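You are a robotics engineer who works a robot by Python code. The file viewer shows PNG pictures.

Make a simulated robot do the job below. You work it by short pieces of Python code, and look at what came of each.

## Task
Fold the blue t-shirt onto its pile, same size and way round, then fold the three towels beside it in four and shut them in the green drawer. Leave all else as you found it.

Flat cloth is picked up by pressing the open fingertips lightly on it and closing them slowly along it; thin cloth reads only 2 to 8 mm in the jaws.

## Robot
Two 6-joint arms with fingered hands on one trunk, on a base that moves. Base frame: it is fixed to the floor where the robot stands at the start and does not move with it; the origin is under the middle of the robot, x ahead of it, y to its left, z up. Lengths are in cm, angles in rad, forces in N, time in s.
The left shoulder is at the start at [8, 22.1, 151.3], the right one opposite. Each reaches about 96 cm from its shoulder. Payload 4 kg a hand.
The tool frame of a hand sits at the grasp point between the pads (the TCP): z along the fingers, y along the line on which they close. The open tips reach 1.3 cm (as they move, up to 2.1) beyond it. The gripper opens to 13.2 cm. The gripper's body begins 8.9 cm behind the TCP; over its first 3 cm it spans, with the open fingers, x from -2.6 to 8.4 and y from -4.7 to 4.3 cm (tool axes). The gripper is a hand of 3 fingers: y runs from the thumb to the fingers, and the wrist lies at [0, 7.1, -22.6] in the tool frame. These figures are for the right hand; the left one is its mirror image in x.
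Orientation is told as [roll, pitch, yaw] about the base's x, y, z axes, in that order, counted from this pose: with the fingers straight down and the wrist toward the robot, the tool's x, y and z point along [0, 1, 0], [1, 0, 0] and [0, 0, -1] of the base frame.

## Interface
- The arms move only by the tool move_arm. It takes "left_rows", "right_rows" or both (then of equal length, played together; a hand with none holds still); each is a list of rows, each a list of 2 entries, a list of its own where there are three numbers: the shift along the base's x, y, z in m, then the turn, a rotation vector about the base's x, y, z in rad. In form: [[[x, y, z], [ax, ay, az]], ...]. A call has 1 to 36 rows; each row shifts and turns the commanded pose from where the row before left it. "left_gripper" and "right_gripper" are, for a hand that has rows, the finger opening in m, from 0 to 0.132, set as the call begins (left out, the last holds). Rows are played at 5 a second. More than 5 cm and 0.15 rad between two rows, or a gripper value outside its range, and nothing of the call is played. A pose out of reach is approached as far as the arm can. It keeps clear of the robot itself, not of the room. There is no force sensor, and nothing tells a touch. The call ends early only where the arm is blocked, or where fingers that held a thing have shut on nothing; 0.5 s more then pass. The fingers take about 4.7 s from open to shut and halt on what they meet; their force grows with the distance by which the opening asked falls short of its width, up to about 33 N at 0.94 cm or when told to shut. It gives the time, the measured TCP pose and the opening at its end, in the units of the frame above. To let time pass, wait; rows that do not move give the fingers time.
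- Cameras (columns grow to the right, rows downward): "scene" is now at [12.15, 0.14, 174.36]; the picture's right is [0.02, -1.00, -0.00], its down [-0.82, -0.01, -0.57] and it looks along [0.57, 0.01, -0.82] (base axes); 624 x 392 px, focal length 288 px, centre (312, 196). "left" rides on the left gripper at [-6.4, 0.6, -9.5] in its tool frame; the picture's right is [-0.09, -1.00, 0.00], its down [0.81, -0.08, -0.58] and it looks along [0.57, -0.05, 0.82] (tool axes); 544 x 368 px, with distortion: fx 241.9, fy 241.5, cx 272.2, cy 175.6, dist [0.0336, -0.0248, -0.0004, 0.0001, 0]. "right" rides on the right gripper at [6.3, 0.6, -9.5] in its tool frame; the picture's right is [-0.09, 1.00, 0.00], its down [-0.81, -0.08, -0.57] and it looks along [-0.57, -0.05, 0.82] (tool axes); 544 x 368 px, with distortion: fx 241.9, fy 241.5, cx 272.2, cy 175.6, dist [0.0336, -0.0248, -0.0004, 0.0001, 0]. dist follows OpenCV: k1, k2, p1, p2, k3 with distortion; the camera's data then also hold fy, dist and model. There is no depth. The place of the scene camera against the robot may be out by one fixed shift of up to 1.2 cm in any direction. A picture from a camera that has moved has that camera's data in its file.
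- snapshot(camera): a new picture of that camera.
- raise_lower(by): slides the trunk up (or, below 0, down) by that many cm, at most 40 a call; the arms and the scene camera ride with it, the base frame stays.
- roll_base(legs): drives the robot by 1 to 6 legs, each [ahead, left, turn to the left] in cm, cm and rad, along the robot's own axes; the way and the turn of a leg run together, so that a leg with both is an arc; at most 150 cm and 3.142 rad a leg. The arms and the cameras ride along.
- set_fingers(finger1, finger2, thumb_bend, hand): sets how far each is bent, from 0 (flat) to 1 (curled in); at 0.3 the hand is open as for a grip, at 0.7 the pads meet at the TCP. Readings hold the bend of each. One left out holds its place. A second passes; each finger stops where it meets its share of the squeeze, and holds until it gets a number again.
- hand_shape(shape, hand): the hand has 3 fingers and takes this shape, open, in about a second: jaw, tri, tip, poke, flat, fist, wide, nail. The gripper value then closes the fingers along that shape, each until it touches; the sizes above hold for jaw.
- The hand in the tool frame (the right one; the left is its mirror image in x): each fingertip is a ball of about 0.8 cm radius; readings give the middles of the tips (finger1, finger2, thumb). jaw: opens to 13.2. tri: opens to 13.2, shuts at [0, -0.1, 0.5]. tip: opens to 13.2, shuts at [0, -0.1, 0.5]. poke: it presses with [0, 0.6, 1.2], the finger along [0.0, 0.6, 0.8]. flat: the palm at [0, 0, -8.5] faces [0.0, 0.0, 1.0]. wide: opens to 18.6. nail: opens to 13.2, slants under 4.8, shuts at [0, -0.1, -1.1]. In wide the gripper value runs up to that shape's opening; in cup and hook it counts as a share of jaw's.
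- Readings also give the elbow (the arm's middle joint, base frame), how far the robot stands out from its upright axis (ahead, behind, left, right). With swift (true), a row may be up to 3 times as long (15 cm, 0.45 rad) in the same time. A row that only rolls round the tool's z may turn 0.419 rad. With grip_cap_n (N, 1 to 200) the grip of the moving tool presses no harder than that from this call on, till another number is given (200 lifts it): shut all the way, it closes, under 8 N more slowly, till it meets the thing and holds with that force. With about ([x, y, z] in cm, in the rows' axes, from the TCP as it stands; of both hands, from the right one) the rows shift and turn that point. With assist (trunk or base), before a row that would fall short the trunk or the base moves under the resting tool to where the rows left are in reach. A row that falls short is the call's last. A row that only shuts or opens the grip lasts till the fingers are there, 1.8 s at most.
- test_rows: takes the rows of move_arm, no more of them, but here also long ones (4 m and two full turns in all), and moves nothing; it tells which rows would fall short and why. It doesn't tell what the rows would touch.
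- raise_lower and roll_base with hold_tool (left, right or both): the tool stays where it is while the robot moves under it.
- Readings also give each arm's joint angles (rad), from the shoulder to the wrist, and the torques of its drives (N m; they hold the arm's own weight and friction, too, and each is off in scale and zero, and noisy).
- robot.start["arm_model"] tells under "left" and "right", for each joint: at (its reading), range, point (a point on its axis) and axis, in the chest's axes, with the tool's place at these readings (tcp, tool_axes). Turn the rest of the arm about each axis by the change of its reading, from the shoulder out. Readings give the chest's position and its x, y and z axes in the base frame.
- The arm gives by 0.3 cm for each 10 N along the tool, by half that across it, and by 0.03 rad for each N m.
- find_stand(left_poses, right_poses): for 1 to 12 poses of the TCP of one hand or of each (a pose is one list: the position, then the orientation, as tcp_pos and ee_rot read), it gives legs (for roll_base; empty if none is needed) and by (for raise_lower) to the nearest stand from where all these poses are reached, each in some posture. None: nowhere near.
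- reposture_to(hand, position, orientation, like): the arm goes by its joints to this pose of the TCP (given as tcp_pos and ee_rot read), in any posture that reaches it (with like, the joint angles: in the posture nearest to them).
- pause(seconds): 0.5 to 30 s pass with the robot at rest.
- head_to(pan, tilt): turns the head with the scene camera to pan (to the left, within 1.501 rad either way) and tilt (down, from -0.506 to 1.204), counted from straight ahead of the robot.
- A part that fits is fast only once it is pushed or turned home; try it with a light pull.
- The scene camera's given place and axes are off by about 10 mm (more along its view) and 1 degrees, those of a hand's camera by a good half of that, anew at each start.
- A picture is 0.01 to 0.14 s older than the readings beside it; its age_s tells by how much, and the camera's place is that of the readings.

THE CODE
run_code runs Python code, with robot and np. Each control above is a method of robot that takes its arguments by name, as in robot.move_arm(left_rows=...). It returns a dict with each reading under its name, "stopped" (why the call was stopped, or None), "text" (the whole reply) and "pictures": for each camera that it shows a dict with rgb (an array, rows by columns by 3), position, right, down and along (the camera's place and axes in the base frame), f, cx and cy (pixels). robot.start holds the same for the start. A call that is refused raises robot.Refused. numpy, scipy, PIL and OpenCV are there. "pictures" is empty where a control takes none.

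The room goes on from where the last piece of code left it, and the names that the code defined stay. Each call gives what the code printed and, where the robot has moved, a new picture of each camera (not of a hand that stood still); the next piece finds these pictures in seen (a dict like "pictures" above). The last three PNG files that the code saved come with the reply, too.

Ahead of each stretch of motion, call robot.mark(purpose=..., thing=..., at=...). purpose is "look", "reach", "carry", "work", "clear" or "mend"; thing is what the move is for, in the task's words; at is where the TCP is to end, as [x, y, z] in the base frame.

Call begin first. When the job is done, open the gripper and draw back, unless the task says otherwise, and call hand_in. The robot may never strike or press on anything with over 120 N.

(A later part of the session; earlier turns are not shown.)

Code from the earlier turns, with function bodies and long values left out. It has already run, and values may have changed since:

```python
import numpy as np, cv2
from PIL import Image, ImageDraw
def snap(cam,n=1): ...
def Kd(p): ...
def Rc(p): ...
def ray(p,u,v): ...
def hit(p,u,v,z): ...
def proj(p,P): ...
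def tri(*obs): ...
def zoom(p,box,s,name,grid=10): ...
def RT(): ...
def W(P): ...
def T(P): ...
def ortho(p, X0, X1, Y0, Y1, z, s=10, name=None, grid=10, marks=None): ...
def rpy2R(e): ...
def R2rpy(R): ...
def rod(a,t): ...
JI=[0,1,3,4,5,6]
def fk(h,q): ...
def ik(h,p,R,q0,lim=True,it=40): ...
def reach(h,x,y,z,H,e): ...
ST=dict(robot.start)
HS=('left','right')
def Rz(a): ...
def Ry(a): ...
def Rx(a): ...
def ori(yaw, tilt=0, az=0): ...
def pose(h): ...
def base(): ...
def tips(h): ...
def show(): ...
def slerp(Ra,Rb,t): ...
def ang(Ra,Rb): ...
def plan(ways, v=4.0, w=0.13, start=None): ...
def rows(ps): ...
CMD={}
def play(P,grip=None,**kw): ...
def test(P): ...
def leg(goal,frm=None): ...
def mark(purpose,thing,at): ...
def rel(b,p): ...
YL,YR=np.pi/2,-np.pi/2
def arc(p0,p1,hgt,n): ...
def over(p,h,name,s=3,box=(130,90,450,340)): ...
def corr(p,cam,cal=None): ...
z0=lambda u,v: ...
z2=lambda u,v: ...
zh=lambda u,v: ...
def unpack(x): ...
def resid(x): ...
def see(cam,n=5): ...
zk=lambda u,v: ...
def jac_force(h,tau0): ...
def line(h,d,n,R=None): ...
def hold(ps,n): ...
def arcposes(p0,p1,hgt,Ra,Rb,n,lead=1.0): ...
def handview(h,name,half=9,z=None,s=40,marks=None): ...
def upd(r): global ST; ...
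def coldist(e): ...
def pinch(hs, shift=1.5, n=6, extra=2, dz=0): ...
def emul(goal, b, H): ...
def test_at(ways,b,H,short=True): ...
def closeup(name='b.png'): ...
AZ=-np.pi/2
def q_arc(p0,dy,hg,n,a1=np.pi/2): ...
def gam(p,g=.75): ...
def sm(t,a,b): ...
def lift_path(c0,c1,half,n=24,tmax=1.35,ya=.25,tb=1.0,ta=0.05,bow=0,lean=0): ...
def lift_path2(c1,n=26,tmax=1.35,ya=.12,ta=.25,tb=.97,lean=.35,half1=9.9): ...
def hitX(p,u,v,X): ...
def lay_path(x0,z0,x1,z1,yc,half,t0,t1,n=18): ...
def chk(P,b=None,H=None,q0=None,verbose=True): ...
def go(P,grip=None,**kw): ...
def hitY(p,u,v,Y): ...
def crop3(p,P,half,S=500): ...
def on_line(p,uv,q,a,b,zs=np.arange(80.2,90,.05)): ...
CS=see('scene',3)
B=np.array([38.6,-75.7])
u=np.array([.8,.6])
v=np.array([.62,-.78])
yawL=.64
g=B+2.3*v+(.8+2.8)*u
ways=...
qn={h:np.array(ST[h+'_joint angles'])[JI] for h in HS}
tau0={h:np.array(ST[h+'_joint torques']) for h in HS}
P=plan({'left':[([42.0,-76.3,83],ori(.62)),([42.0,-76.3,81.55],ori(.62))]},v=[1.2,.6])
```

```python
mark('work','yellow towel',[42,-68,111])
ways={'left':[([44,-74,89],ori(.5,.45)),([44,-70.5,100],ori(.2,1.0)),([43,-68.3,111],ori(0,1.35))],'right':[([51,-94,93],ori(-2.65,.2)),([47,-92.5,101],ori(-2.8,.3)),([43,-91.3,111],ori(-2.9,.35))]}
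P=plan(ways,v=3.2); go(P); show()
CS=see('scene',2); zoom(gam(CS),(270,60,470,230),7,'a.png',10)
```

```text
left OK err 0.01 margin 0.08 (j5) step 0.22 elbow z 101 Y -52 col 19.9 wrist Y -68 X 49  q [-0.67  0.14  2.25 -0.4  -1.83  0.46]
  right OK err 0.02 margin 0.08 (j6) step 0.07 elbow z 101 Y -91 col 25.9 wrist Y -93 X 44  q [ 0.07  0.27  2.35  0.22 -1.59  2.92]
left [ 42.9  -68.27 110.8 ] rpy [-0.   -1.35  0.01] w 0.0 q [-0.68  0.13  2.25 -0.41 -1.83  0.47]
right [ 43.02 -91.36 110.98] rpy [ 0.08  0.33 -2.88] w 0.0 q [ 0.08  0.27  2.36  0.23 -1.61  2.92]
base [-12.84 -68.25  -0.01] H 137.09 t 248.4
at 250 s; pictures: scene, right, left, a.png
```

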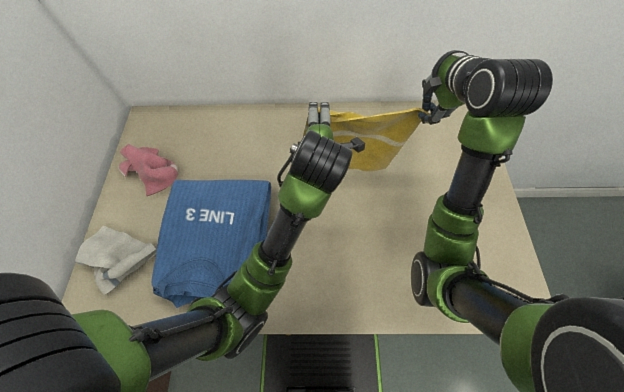

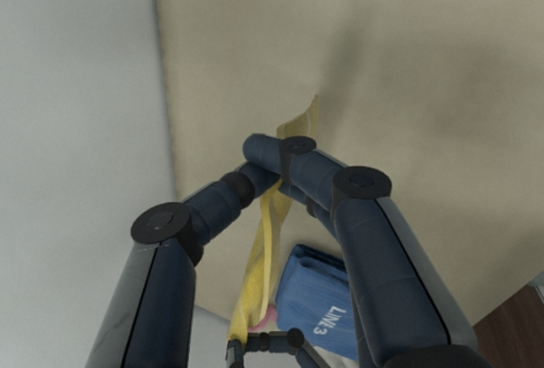

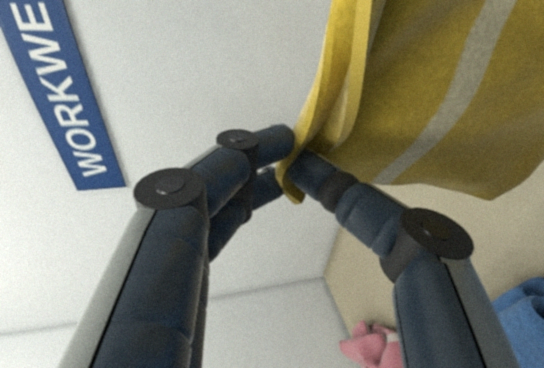

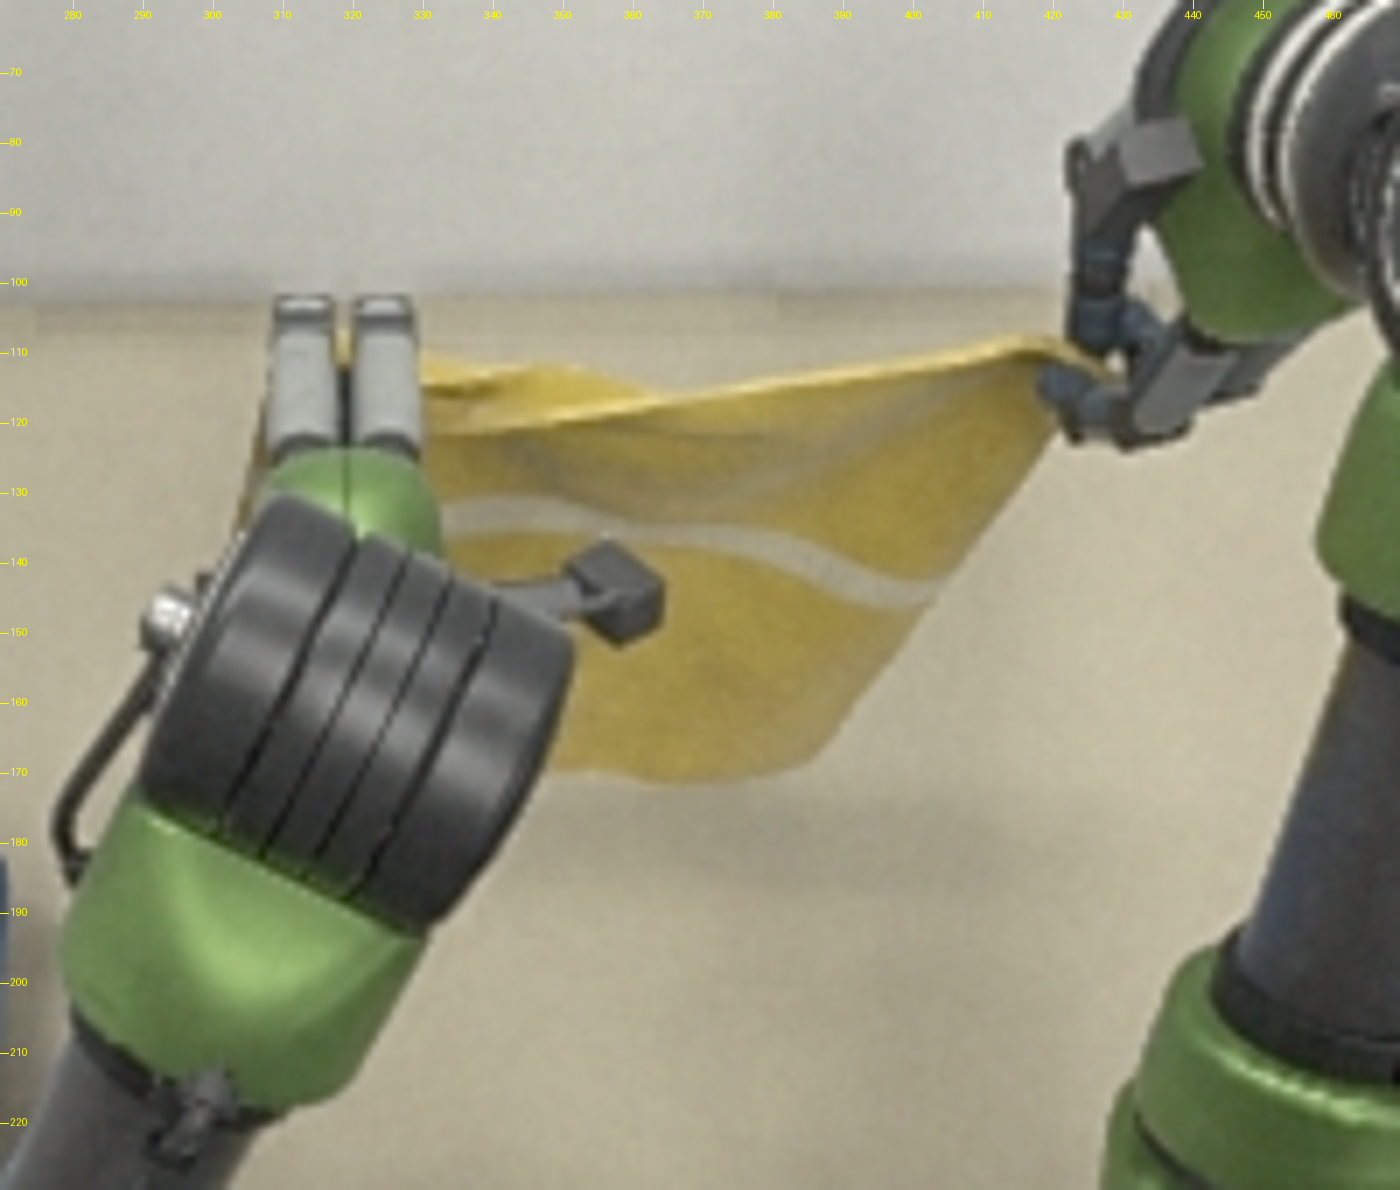

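```python
for X in (42,44,46): print(X,hitX(CS,370,171.3,X),hitX(CS,386,168,X),hitX(CS,404,143,X))
def drape(X0,yl,yr,L,ztop,tl=(1.35,.75,.6),tr=(.35,.35,.45),yawr=-2.85,yawl=0,ph=None):
    z0=80.3
    p1=[(X0-4.5,z0+L+1),(X0-1.5,z0+L-1.5),(X0+4,z0+L-5.5),(X0+10,z0+L-10.5),(X0+L-7.5,z0+9.8)]
    p2=[(X0+12.5,z0+10),(X0+9,z0+9),(X0+6,z0+6.8),(X0+4.3,z0+4.6)]
    out=[]
    for ps,a,b in ((p1,0,1),(p2,1,2)):
        w={'left':[],'right':[]}
        for i,(X,z) in enumerate(ps):
            t=i/(len(ps)-1) if a==0 else (i+1)/len(ps)
            w['left'].append(([X,yl,z],ori(yawl,tl[a]+(tl[b]-tl[a])*t))); w['right'].append(([X,yr,z],ori(yawr,tr[a]+(tr[b]-tr[a])*t)))
        out.append(w)
    return out
w1,w2=drape(10,-98.5,-122.3,26,111)
qn={h:np.array(ST[h+'_joint angles'])[JI] for h in HS}
for b in ([-36,-99,0],[-39,-99,0]):
    chk(plan({h:w1[h]+w2[h] for h in HS},start={h:w1[h][0] for h in HS},v=2.5),b,137.1,qn)
```

```text
42 [ 42.   -83.15  86.98] [ 42.   -87.38  88.69] [ 42.   -89.39 100.34]
44 [ 44.   -83.85  83.62] [ 44.   -88.28  85.4 ] [ 44.   -90.38  97.6 ]
46 [ 46.   -84.56  80.26] [ 46.   -89.19  82.12] [ 46.   -91.38  94.86]
  left OK err 0.02 margin 0.01 (j5) step 0.10 elbow z 99 Y -74 col 16.0 wrist Y -99 X 18  q [-0.55  0.11  1.78  0.06 -1.98  0.57]
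  right NOT OK err 7.35 margin 0.00 (j3) step 0.08 elbow z 99 Y -120 col 10.3 wrist Y -124 X 14 [0, 1, 2, 3] q [ 0.12 -0.31  2.05  0.48 -0.68  2.48]
  left OK err 0.02 margin 0.03 (j5) step 0.11 elbow z 99 Y -76 col 16.1 wrist Y -99 X 18  q [-0.51  0.18  1.7   0.05 -1.96  0.53]
  right NOT OK err 3.50 margin 0.00 (j3) step 0.08 elbow z 99 Y -121 col 12.3 wrist Y -124 X 14 [0, 1, 2] q [ 0.11 -0.23  1.98  0.46 -0.69  2.5 ]
at 250 s; pictures: none, as the robot has not moved
```

```python
w1,w2=drape(12,-98.3,-122.2,26.5,111,tl=(1.35,.8,.62))
r=chk(plan({h:w1[h]+w2[h] for h in HS},start={h:w1[h][0] for h in HS},v=2.5),[-42,-99,0],137.1,qn)
assert all(r[h][5] for h in HS)
mark('work','yellow towel',[15,-98.3,83])
upd(robot.roll_base(legs=[leg([-42,-99,0])])); show()
P=plan(w1,v=[2.5,2,2.2,2.5,2.5]); go(P); show()
CS=see('scene',3); ortho(gam(CS),-3,45,-130,-85,80.7,22,'a.png',5)
```

```text
left OK err 0.02 margin 0.10 (j5) step 0.13 elbow z 99 Y -78 col 16.4 wrist Y -98 X 20  q [-0.46  0.28  1.55  0.04 -1.9   0.47]
  right OK err 0.01 margin 0.05 (j3) step 0.10 elbow z 99 Y -121 col 16.3 wrist Y -124 X 17  q [ 0.09 -0.09  1.85  0.43 -0.69  2.54]
left [ 13.88 -98.96 110.75] rpy [-0.01 -1.35  0.01] w 0.0 q [-0.68  0.13  2.25 -0.41 -1.83  0.47]
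right [  14.09 -122.03  110.96] rpy [ 0.08  0.33 -2.88] w 0.0 q [ 0.08  0.27  2.36  0.23 -1.61  2.92]
base [-42.13 -99.03   0.  ] H 137.09 t 254.9
  left OK err 0.01 margin 0.12 (j5) step 0.13 elbow z 99 Y -79 col 16.4 wrist Y -98 X 20  q [-0.38  0.58  1.19 -0.04 -1.67  0.37]
  right OK err 0.00 margin 0.06 (j3) step 0.10 elbow z 100 Y -122 col 21.4 wrist Y -124 X 17  q [ 0.06  0.37  1.46  0.32 -0.84  2.67]
left [ 30.9  -98.3   90.12] rpy [ 0.  -0.8  0. ] w 0.0 q [-0.38  0.56  1.23 -0.04 -1.69  0.38]
right [  30.9  -122.17   90.18] rpy [ 0.1   0.33 -2.83] w 0.0 q [ 0.06  0.35  1.5   0.32 -0.86  2.67]
base [-42.13 -99.03   0.  ] H 137.1 t 260.3
at 260 s; pictures: scene, right, left, a.png
```

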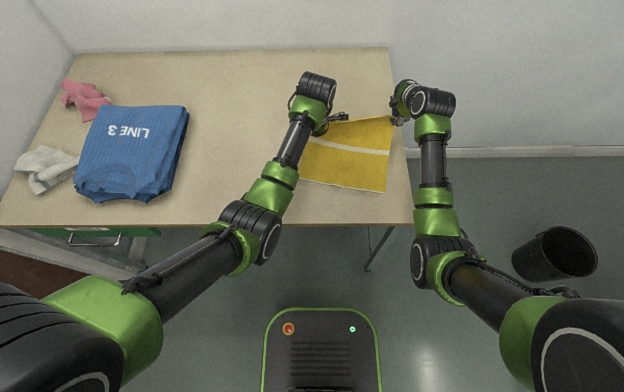

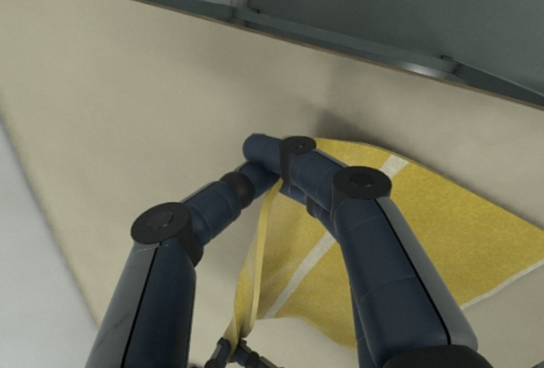

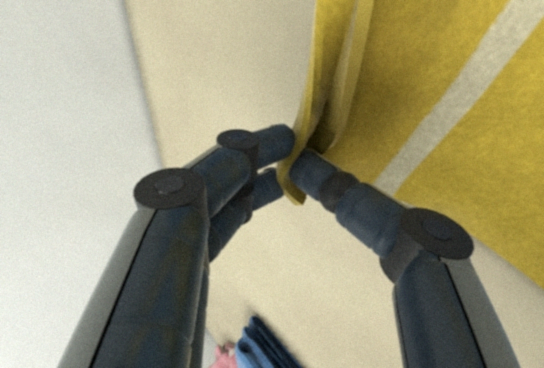

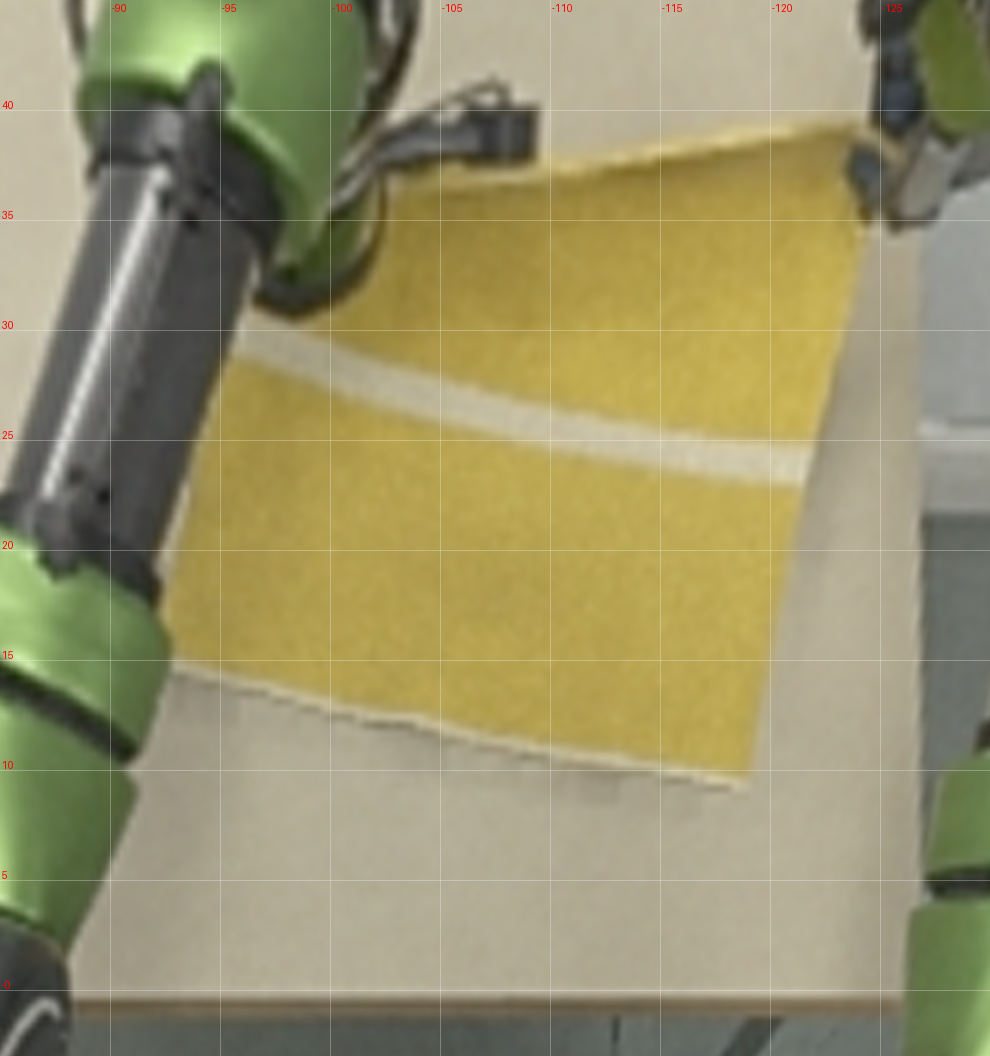

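```python
import inspect
show()
print(CMD)
```

```text
left [ 30.9  -98.3   90.12] rpy [ 0.  -0.8  0. ] w 0.0 q [-0.38  0.56  1.23 -0.04 -1.69  0.38]
right [  30.9  -122.17   90.18] rpy [ 0.1   0.33 -2.83] w 0.0 q [ 0.06  0.35  1.5   0.32 -0.86  2.67]
base [-42.13 -99.03   0.  ] H 137.1 t 260.3
{'left': (array([ 31. , -98.3,  90.1]), array([[-0.  ,  0.7 ,  0.72],
       [ 1.  ,  0.  , -0.  ],
       [ 0.  ,  0.72, -0.7 ]])), 'right': (array([  31. , -122.2,   90.1]), array([[ 0.27, -0.9 ,  0.34],
       [-0.96, -0.29, -0.  ],
       [ 0.1 , -0.33, -0.94]]))}
at 260 s; pictures: none, as the robot has not moved
```

```python
S=see('scene',3)
ortho(S,0,50,-130,-85,80.5,16,'a.png',5)
Image.fromarray(S['rgb']).resize((1248,784),Image.BICUBIC).save('c.png')
L4=see('left',2);R4=see('right',2)
Image.fromarray(np.hstack([L4['rgb'],R4['rgb']])).resize((1632,552),Image.BICUBIC).save('b.png')
print(tips('left'),tips('right'))
```

```text
[[ 31.59 -99.43  89.98]
 [ 31.55 -97.09  90.07]
 [ 30.49 -98.38  89.22]] [[  31.78 -123.2    90.17]
 [  30.05 -121.27   89.19]
 [  31.29 -122.1    90.05]]
at 260 s; pictures: a.png, c.png, b.png
```

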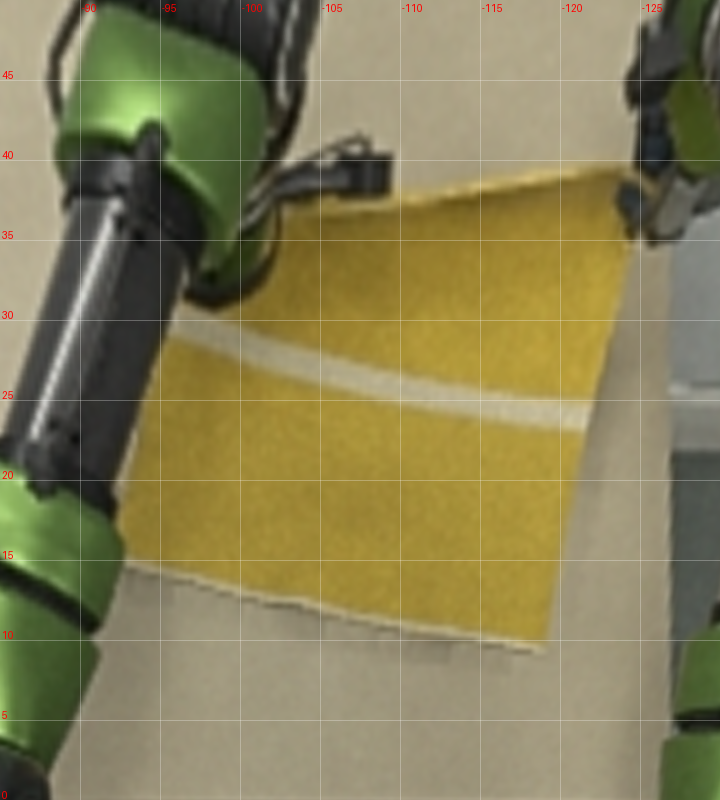

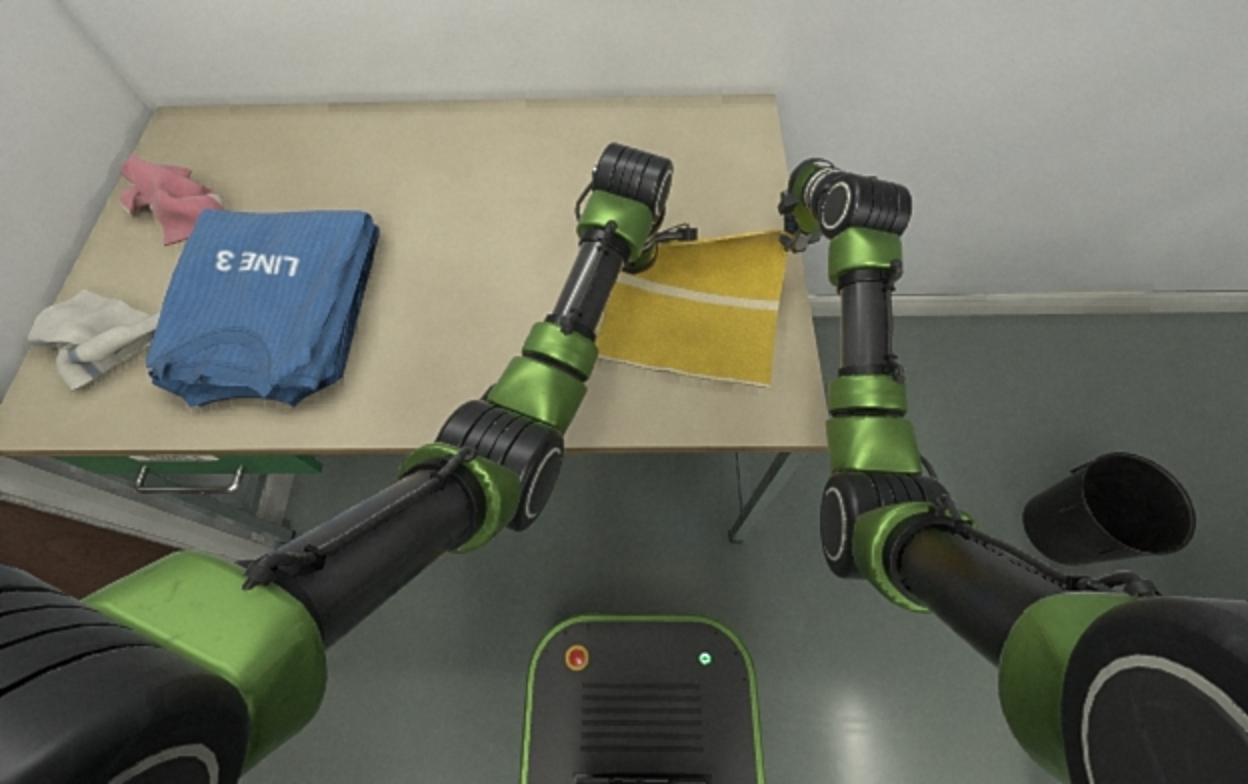

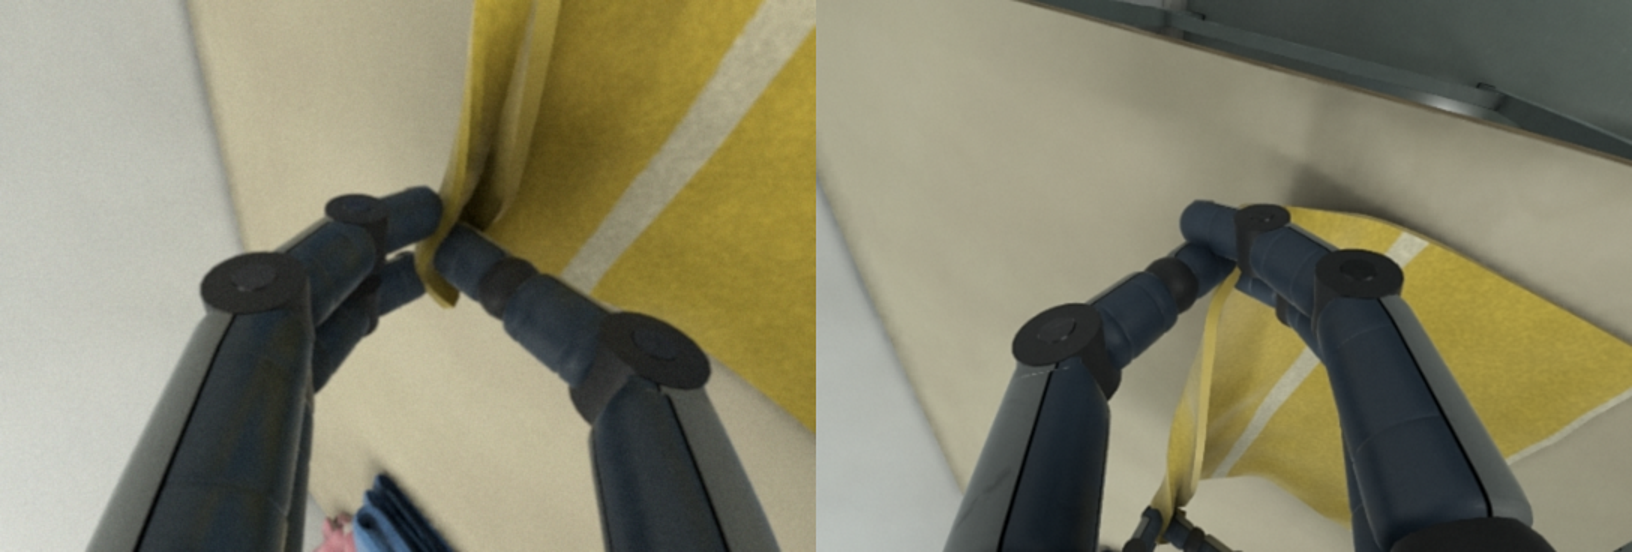

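```python
wl=[([26.5,-97.4,90.4],ori(-.07,.75,-.07)),([22.8,-96.5,89.2],ori(-.14,.7,-.14)),([20.0,-95.8,87.2],ori(-.2,.66,-.2)),([18.6,-95.4,85.0],ori(-.2,.62,-.2))]
wr=[([24.3,-120.9,91.2],ori(-2.92,.37,-.07)),([18.3,-119.6,90.3],ori(-2.99,.4,-.14)),([14.0,-118.6,87.8],ori(-3.05,.43,-.2)),([11.8,-118.1,85.0],ori(-3.05,.45,-.2))]
P=plan({'left':wl,'right':wr},v=2.4,start=CMD)
print(len(P['left']))
r=chk(P)
assert all(r[h][5] for h in P)
mark('work','yellow towel, first fold',[18.6,-95.4,85.0])
r=go(P); show()
S=see('scene',2)
ortho(S,0,50,-130,-85,80.8,16,'a.png',5)
L4=see('left',2);R4=see('right',2)
Image.fromarray(np.hstack([L4['rgb'],R4['rgb']])).resize((1632,552),Image.BICUBIC).save('b.png')
```

```text
12
  left OK err 0.02 margin 0.10 (j5) step 0.07 elbow z 102 Y -82 col 26.6 wrist Y -94 X 20  q [-0.36  0.3   1.53  0.01 -1.91  0.16]
  right NOT OK err 5.83 margin 0.00 (j6) step 0.10 elbow z 99 Y -121 col 13.6 wrist Y -117 X 17 [7, 8, 9, 10, 11] q [-0.14 -0.21  1.97 -0.2  -0.64  3.  ]
Traceback (most recent call last):
  File "code94", line 6, in <module>
    assert all(r[h][5] for h in P)
           ~~~^^^^^^^^^^^^^^^^^^^^
AssertionError
at 260 s; pictures: none, as the robot has not moved
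```

```python
for yw in (-2.9,-2.85,-2.8,-2.75):
  for tl,az in ((.45,0),(.45,-.2),(.55,0),(.35,0)):
    wr=[([24.3,-120.9,91.2],ori(yw,.37,0)),([18.3,-119.6,90.3],ori(yw,.4,az/2)),([14.0,-118.6,87.8],ori(yw,tl,az)),([11.8,-118.1,85.0],ori(yw,tl,az)),([10.5,-117.9,82.7],ori(yw,tl,az)),([7,-117.2,83.5],ori(yw,tl,az))]
    print(yw,tl,az,end=''); chk(plan({'right':wr},v=2.4,start=CMD))
```

```text
-2.9 0.45 0  right OK err 0.01 margin 0.13 (j6) step 0.10 elbow z 99 Y -121 col 11.4 wrist Y -119 X 17  q [-0.09 -0.35  2.03  0.14 -0.56  2.87]
-2.9 0.45 -0.2  right NOT OK err 0.45 margin 0.00 (j6) step 0.10 elbow z 99 Y -121 col 12.0 wrist Y -117 X 17 [15] q [-0.16 -0.34  2.03 -0.08 -0.58  3.  ]
-2.9 0.55 0  right OK err 0.01 margin 0.18 (j6) step 0.10 elbow z 99 Y -121 col 11.2 wrist Y -119 X 17  q [-0.09 -0.39  2.02  0.17 -0.4   2.83]
-2.9 0.35 0  right OK err 0.01 margin 0.10 (j6) step 0.10 elbow z 99 Y -121 col 11.8 wrist Y -119 X 17  q [-0.08 -0.3   2.04  0.13 -0.71  2.9 ]
-2.85 0.45 0  right OK err 0.01 margin 0.24 (j6) step 0.10 elbow z 99 Y -121 col 11.2 wrist Y -119 X 17  q [-0.07 -0.34  2.03  0.22 -0.57  2.76]
-2.85 0.45 -0.2  right OK err 0.01 margin 0.09 (j6) step 0.10 elbow z 99 Y -121 col 11.9 wrist Y -117 X 17  q [-0.14 -0.34  2.03  0.   -0.59  2.91]
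-2.85 0.55 0  right OK err 0.01 margin 0.26 (j6) step 0.10 elbow z 99 Y -121 col 11.0 wrist Y -119 X 17  q [-0.08 -0.39  2.02  0.28 -0.41  2.68]
-2.85 0.35 0  right OK err 0.01 margin 0.20 (j6) step 0.10 elbow z 99 Y -121 col 11.8 wrist Y -119 X 17  q [-0.07 -0.29  2.04  0.19 -0.72  2.81]
-2.8 0.45 0  right OK err 0.01 margin 0.33 (j6) step 0.10 elbow z 99 Y -121 col 11.1 wrist Y -120 X 17  q [-0.06 -0.34  2.03  0.3  -0.59  2.65]
-2.8 0.45 -0.2  right OK err 0.01 margin 0.20 (j6) step 0.10 elbow z 99 Y -121 col 11.8 wrist Y -118 X 17  q [-0.13 -0.33  2.03  0.08 -0.6   2.8 ]
-2.8 0.55 0  right OK err 0.01 margin 0.33 (j6) step 0.10 elbow z 99 Y -121 col 10.9 wrist Y -120 X 17  q [-0.06 -0.39  2.02  0.38 -0.44  2.55]
-2.8 0.35 0  right OK err 0.01 margin 0.29 (j6) step 0.10 elbow z 99 Y -121 col 11.7 wrist Y -120 X 17  q [-0.06 -0.29  2.04  0.25 -0.74  2.72]
-2.75 0.45 0  right OK err 0.01 margin 0.34 (j6) step 0.10 elbow z 99 Y -121 col 11.1 wrist Y -120 X 17  q [-0.05 -0.34  2.03  0.36 -0.61  2.55]
-2.75 0.45 -0.2  right OK err 0.01 margin 0.30 (j6) step 0.10 elbow z 99 Y -121 col 11.7 wrist Y -118 X 17  q [-0.12 -0.33  2.04  0.15 -0.62  2.7 ]
-2.75 0.55 0  right OK err 0.01 margin 0.34 (j6) step 0.10 elbow z 99 Y -121 col 10.8 wrist Y -120 X 17  q [-0.05 -0.38  2.02  0.46 -0.46  2.43]
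-2.75 0.35 0  right OK err 0.01 margin 0.34 (j6) step 0.10 elbow z 99 Y -121 col 11.7 wrist Y -120 X 17  q [-0.04 -0.29  2.04  0.31 -0.76  2.63]
at 260 s; pictures: none, as the robot has not moved
```

```python
yw=-2.9
wr=[([24.3,-120.9,91.2],ori(yw,.37,0)),([18.3,-119.6,90.3],ori(yw,.4,0)),([14.0,-118.6,87.8],ori(yw,.45,0)),([11.8,-118.1,85.0],ori(yw,.45,0))]
P=plan({'left':wl,'right':wr},v=2.4,start=CMD)
mark('work','yellow towel, first fold',[18.6,-95.4,85.0])
r=go(P); show()
S=see('scene',2)
ortho(S,0,50,-130,-85,80.8,16,'a.png',5)
L4=see('left',2);R4=see('right',2)
Image.fromarray(np.hstack([L4['rgb'],R4['rgb']])).resize((1632,552),Image.BICUBIC).save('b.png')
```

```text
left OK err 0.02 margin 0.10 (j5) step 0.07 elbow z 102 Y -82 col 26.6 wrist Y -94 X 20  q [-0.36  0.3   1.53  0.01 -1.91  0.16]
  right OK err 0.01 margin 0.19 (j6) step 0.10 elbow z 99 Y -121 col 13.1 wrist Y -120 X 17  q [-0.04 -0.22  1.97  0.2  -0.63  2.81]
left [ 18.59 -95.42  84.99] rpy [ 0.   -0.62 -0.2 ] w 0.0 q [-0.36  0.29  1.55  0.01 -1.92  0.16]
right [  11.69 -118.1    85.02] rpy [ 0.12  0.44 -2.88] w 0.0 q [-0.05 -0.23  1.99  0.18 -0.63  2.83]
base [-42.13 -99.03   0.  ] H 137.1 t 263.2
at 263 s; pictures: scene, right, left, a.png, b.png
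```

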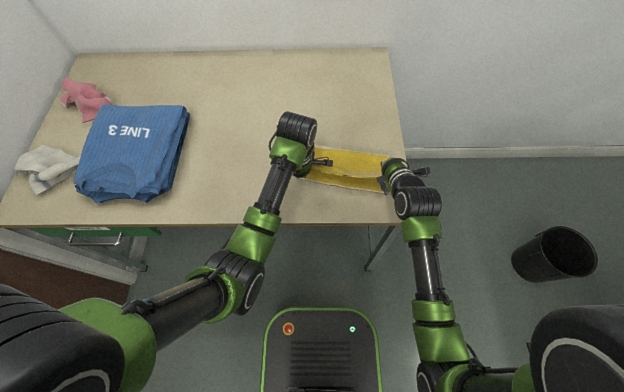

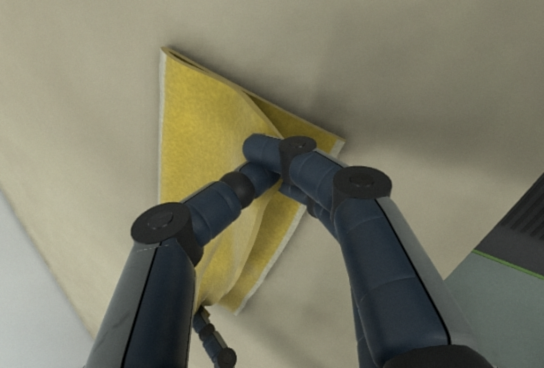

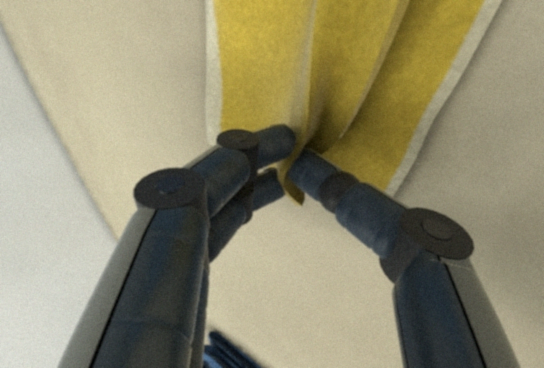

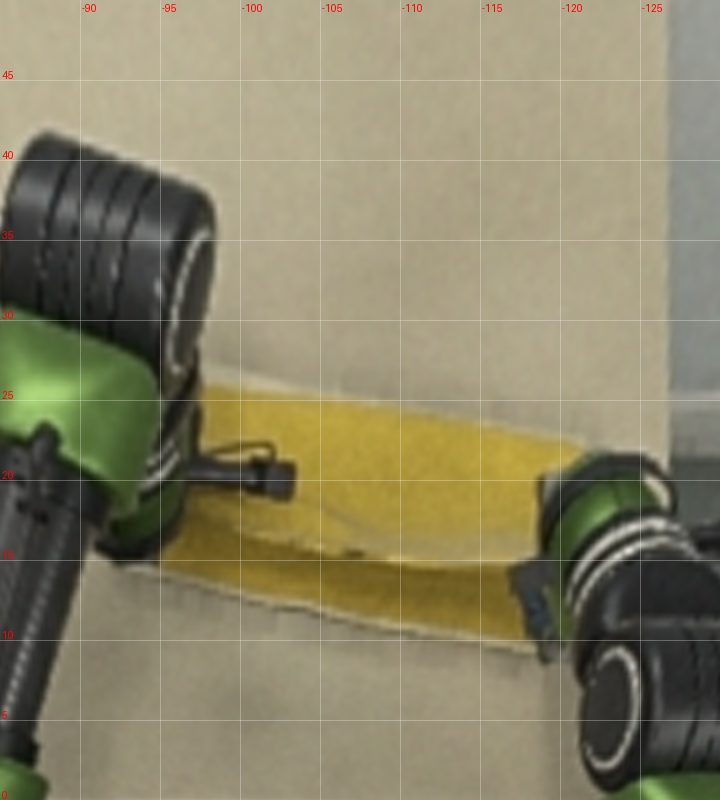

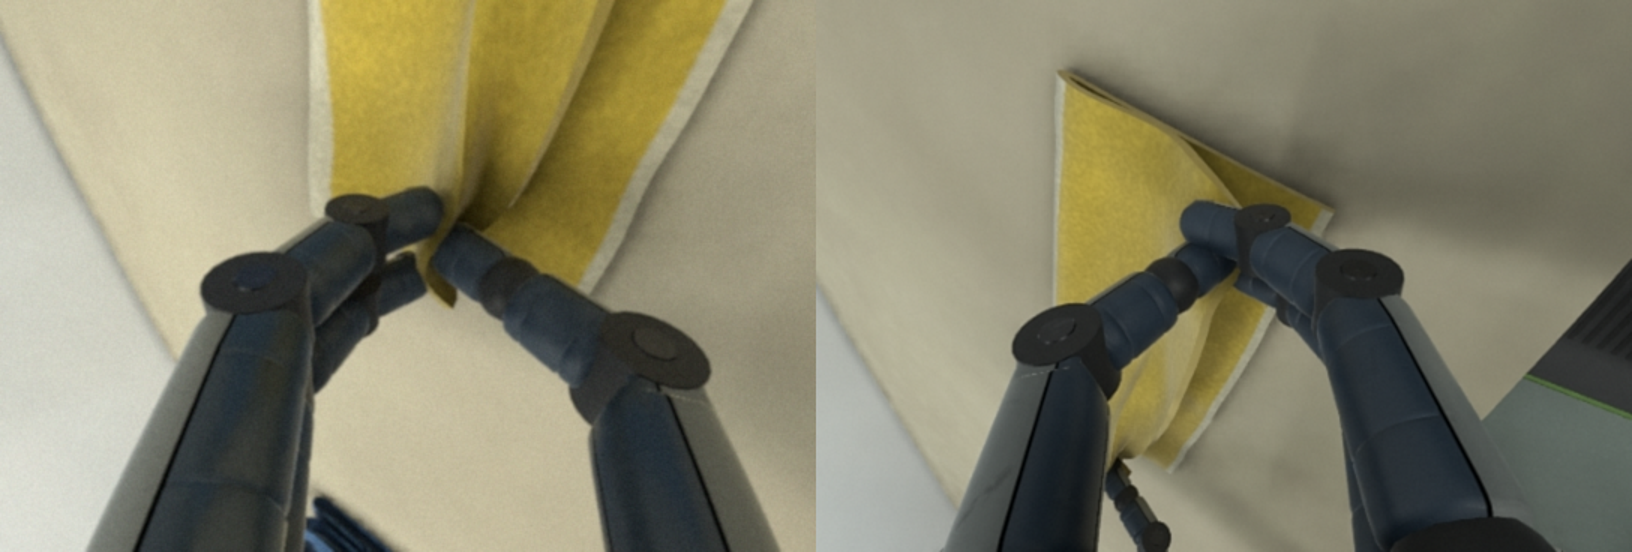

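```python
dd=np.array([.98,-.2,0])
P=plan({'left':[([17.9,-95.25,82.85],ori(-.2,.62,-.2))],'right':[([10.6,-117.9,83.0],ori(-2.9,.45,0))]},v=1.0,start=CMD)
r=go(P)
mark('clear','yellow towel',[14,-94.5,88])
pl,Rl=CMD['left'];pr,Rr=CMD['right']
wl=[(pl-dd*.2+[0,0,.45],Rl),(pl-dd*.6+[0,0,.9],Rl),(pl-dd*1.1+[0,0,1.15],Rl),(pl-dd*1.5+[0,0,1.3],Rl),(pl-dd*1.8+[0,0,3],ori(-.2,.66,-.2)),(pl-dd*1.8+[0,0,6],ori(-.2,.72,-.2))]
wr=[(pr-dd*.1+[0,0,.2],Rr),(pr-dd*.5+[0,0,.3],Rr),(pr-dd*1.2+[0,0,.3],Rr),(pr-dd*2.0+[0,0,.5],Rr),(pr-dd*2.5+[0,0,2.5],Rr),(pr-dd*2.5+[0,0,6],Rr)]
P=plan({'left':wl,'right':wr},v=[.25,.32,.36,.5,1.2,2],start=CMD)
print(len(P['left']))
r=go(P,{'left':4,'right':4}); show()
S=see('scene',2)
ortho(S,0,50,-130,-85,80.8,16,'a.png',5)
L4=see('left',2);R4=see('right',2)
Image.fromarray(np.hstack([L4['rgb'],R4['rgb']])).resize((1632,552),Image.BICUBIC).save('b.png')
```

```text
left OK err 0.01 margin 0.10 (j5) step 0.02 elbow z 102 Y -82 col 25.8 wrist Y -94 X 11  q [-0.36  0.27  1.5   0.01 -1.85  0.16]
  right OK err 0.01 margin 0.19 (j6) step 0.02 elbow z 100 Y -121 col 12.4 wrist Y -120 X -4  q [-0.05 -0.25  1.94  0.2  -0.57  2.81]
13
  left OK err 0.01 margin 0.07 (j5) step 0.05 elbow z 101 Y -81 col 23.4 wrist Y -93 X 10  q [-0.37  0.19  1.76 -0.   -1.94  0.17]
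  right OK err 0.02 margin 0.11 (j6) step 0.05 elbow z 100 Y -121 col 11.6 wrist Y -119 X -6  q [-0.07 -0.3   2.16  0.13 -0.73  2.89]
left [ 16.13 -94.88  88.86] rpy [-0.   -0.72 -0.2 ] w 4.1 q [-0.37  0.18  1.78 -0.   -1.94  0.17]
right [   8.09 -117.46   89.01] rpy [ 0.12  0.44 -2.88] w 4.06 q [-0.08 -0.31  2.17  0.11 -0.73  2.9 ]
base [-42.13 -99.03   0.  ] H 137.09 t 267.4
at 267 s; pictures: scene, right, left, a.png, b.png
```

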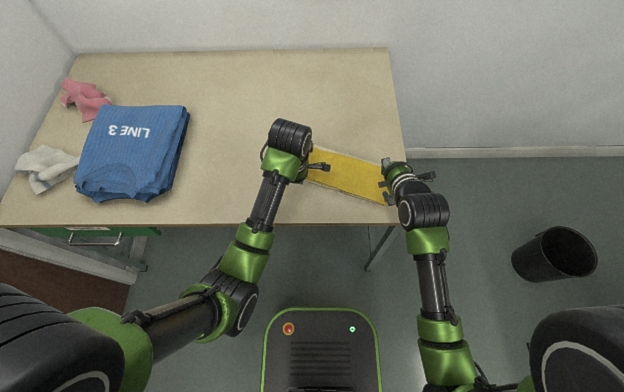

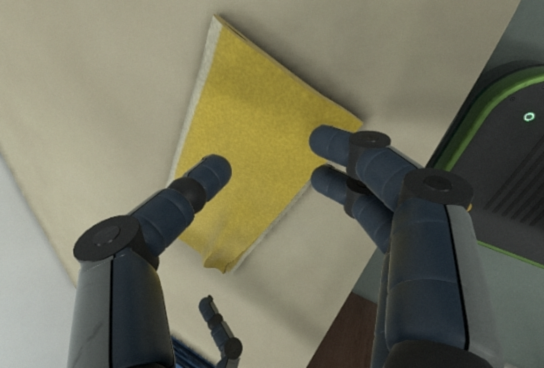

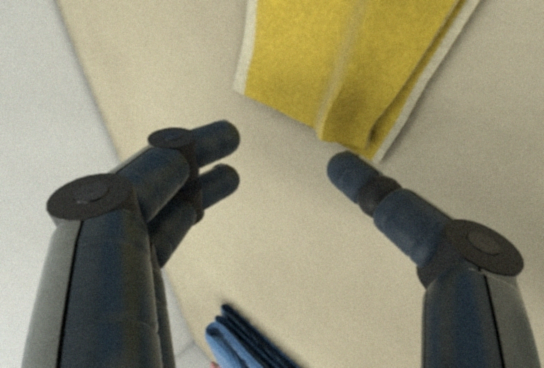

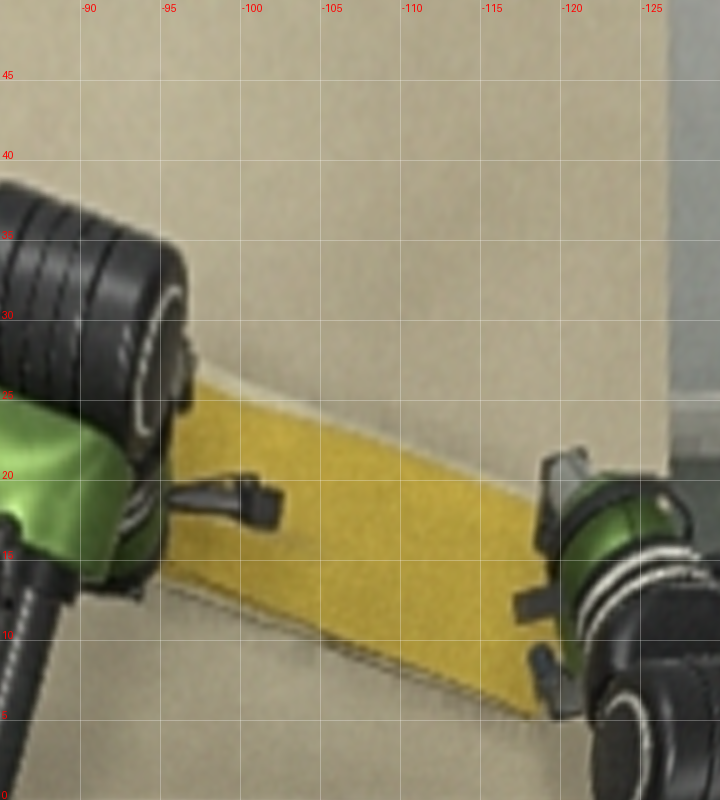

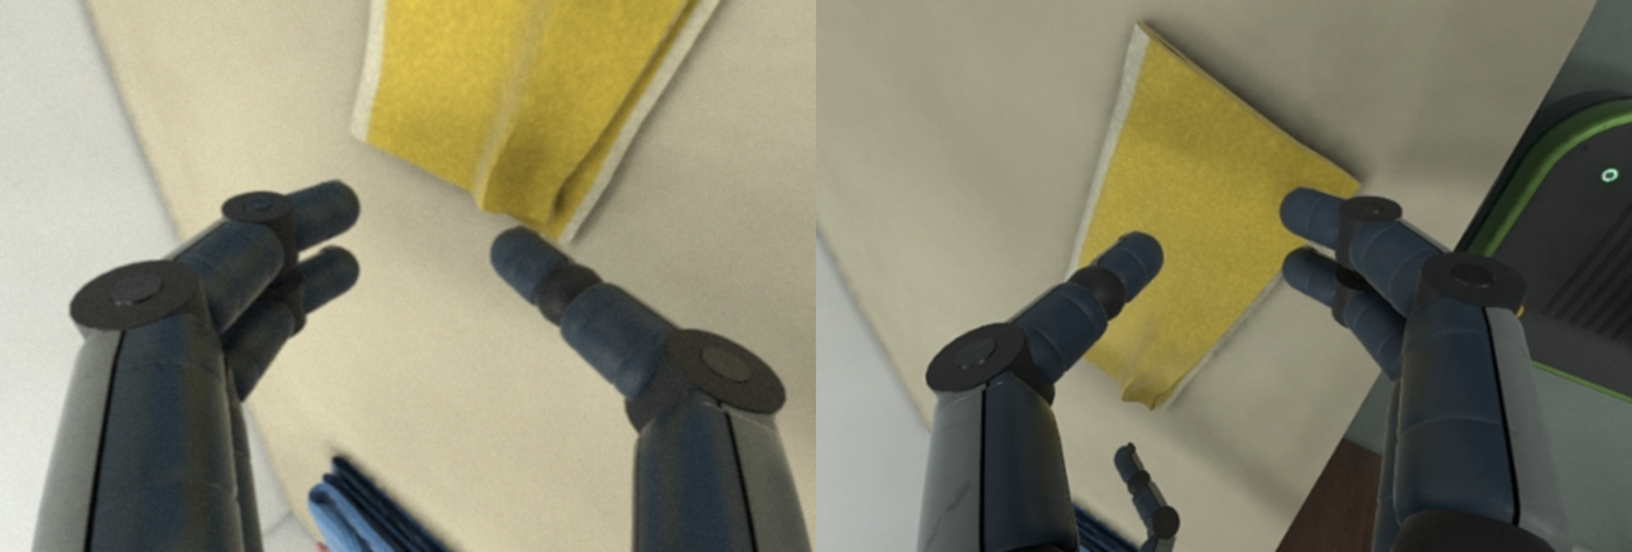

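```python
L4=see('left',4);R4=see('right',4)
a=ortho(L4,0,35,-128,-88,80.9,20,'a.png',5)
b=ortho(R4,0,35,-128,-88,80.9,20,'b.png',5)
for nm,p,uv in (('farL',L4,(234,90)),('nearL',L4,(379,164)),('farR',R4,(217,14)),('nearR',R4,(364,122))):
    print(nm,T(hit(p,*uv,80.8)))
```

```text
farL [ 28.62 -96.77  80.8 ]
nearL [ 14.42 -92.27  80.8 ]
farR [  17.32 -122.96   80.8 ]
nearR [   4.84 -118.35   80.8 ]
at 267 s; pictures: a.png, b.png
```

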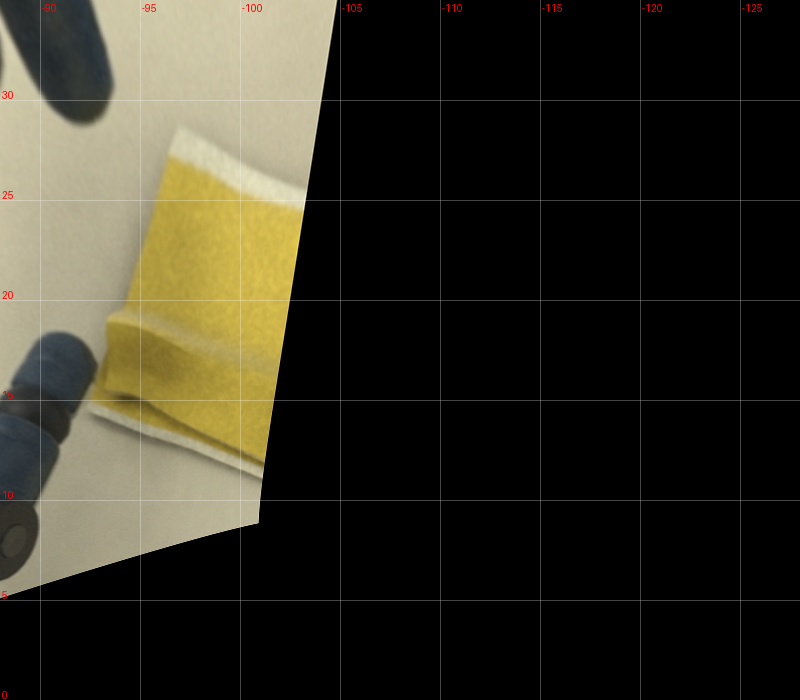

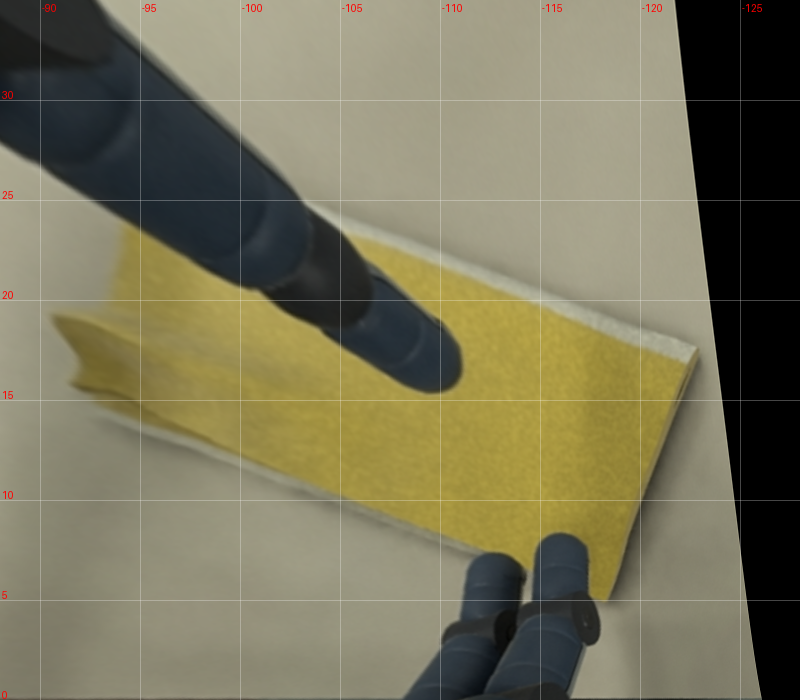

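```python
yw=-1.944
c1=np.array([16.2,-107.6,0])
for name,Rr in (('YR',ori(yw)),):
    wr=[([12.5,-112.5,90],slerp(pose('right')[1],Rr,.6)),(c1+[0,0,86],Rr),(c1+[0,0,81.9],Rr),(c1+[0,0,97],ori(YR)),([16,-107,94],ori(YR)),([16,-117,91],ori(YR,.3,AZ)),([16,-120.5,83],ori(YR,.6,AZ))]
    chk(plan({'right':wr},start=CMD))
    wr=[([12.5,-112.5,90],slerp(pose('right')[1],Rr,.6)),(c1+[0,0,86],Rr),(c1+[0,0,81.9],Rr),(c1+[0,0,97],ori(YR)),([16,-107,94],ori(YR)),([16,-117,91],ori(YR,.3,-AZ)),([16,-120.5,83],ori(YR,.6,-AZ))]
    chk(plan({'right':wr},start=CMD))
wl=[([14,-84,96],ori(0,.9))]
chk(plan({'left':wl},start=CMD))
```

```text
right OK err 0.01 margin 0.07 (j5) step 0.15 elbow z 99 Y -119 col 11.7 wrist Y -114 X 16  q [-0.15  0.35  1.4   0.1  -1.74  1.74]
  right OK err 0.01 margin 0.10 (j5) step 0.21 elbow z 99 Y -119 col 11.7 wrist Y -114 X 16  q [ 0.35  0.45  1.02  1.25 -1.87  1.37]
  left OK err 0.00 margin 0.05 (j5) step 0.10 elbow z 100 Y -78 col 19.6 wrist Y -84 X 7  q [-0.2   0.03  2.12 -0.04 -1.96  0.18]
at 267 s; pictures: none, as the robot has not moved
```

```python
Rr=ori(yw)
mark('reach','yellow towel, middle of the strip',c1+[0,0,81.9])
wr=[([12.5,-112.5,88.5],slerp(pose('right')[1],Rr,.6)),(c1+[0,0,86],Rr),(c1+[0,0,83.2],Rr)]
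wl=[([15,-88,93],ori(-.1,.82)),([14,-82,96],ori(0,.92)),([14,-80,96],ori(0,.92))]
P=plan({'left':wl,'right':wr},v=[4,4,1.5],start=CMD)
r=go(P,{'right':5})
tau0=np.array(ST['right_joint torques']) if 'right_joint torques' in ST else None
print([k for k in ST if 'torq' in k])
p=handview('right','a.png',half=16,z=80.9,s=24)
print(tips('right'))
```

```text
left OK err 0.01 margin 0.03 (j5) step 0.05 elbow z 100 Y -77 col 19.1 wrist Y -80 X 7  q [-0.09  0.01  2.15 -0.02 -1.93  0.08]
  right OK err 0.01 margin 0.11 (j6) step 0.16 elbow z 99 Y -119 col 11.7 wrist Y -114 X 13  q [-0.14  0.28  1.5   0.6  -1.42  2.11]
['left_joint torques', 'right_joint torques']
[[  16.12 -110.94   82.71]
 [  13.86 -110.17   82.69]
 [  17.45 -104.31   82.86]]
at 270 s; pictures: scene, right, left, a.png
```

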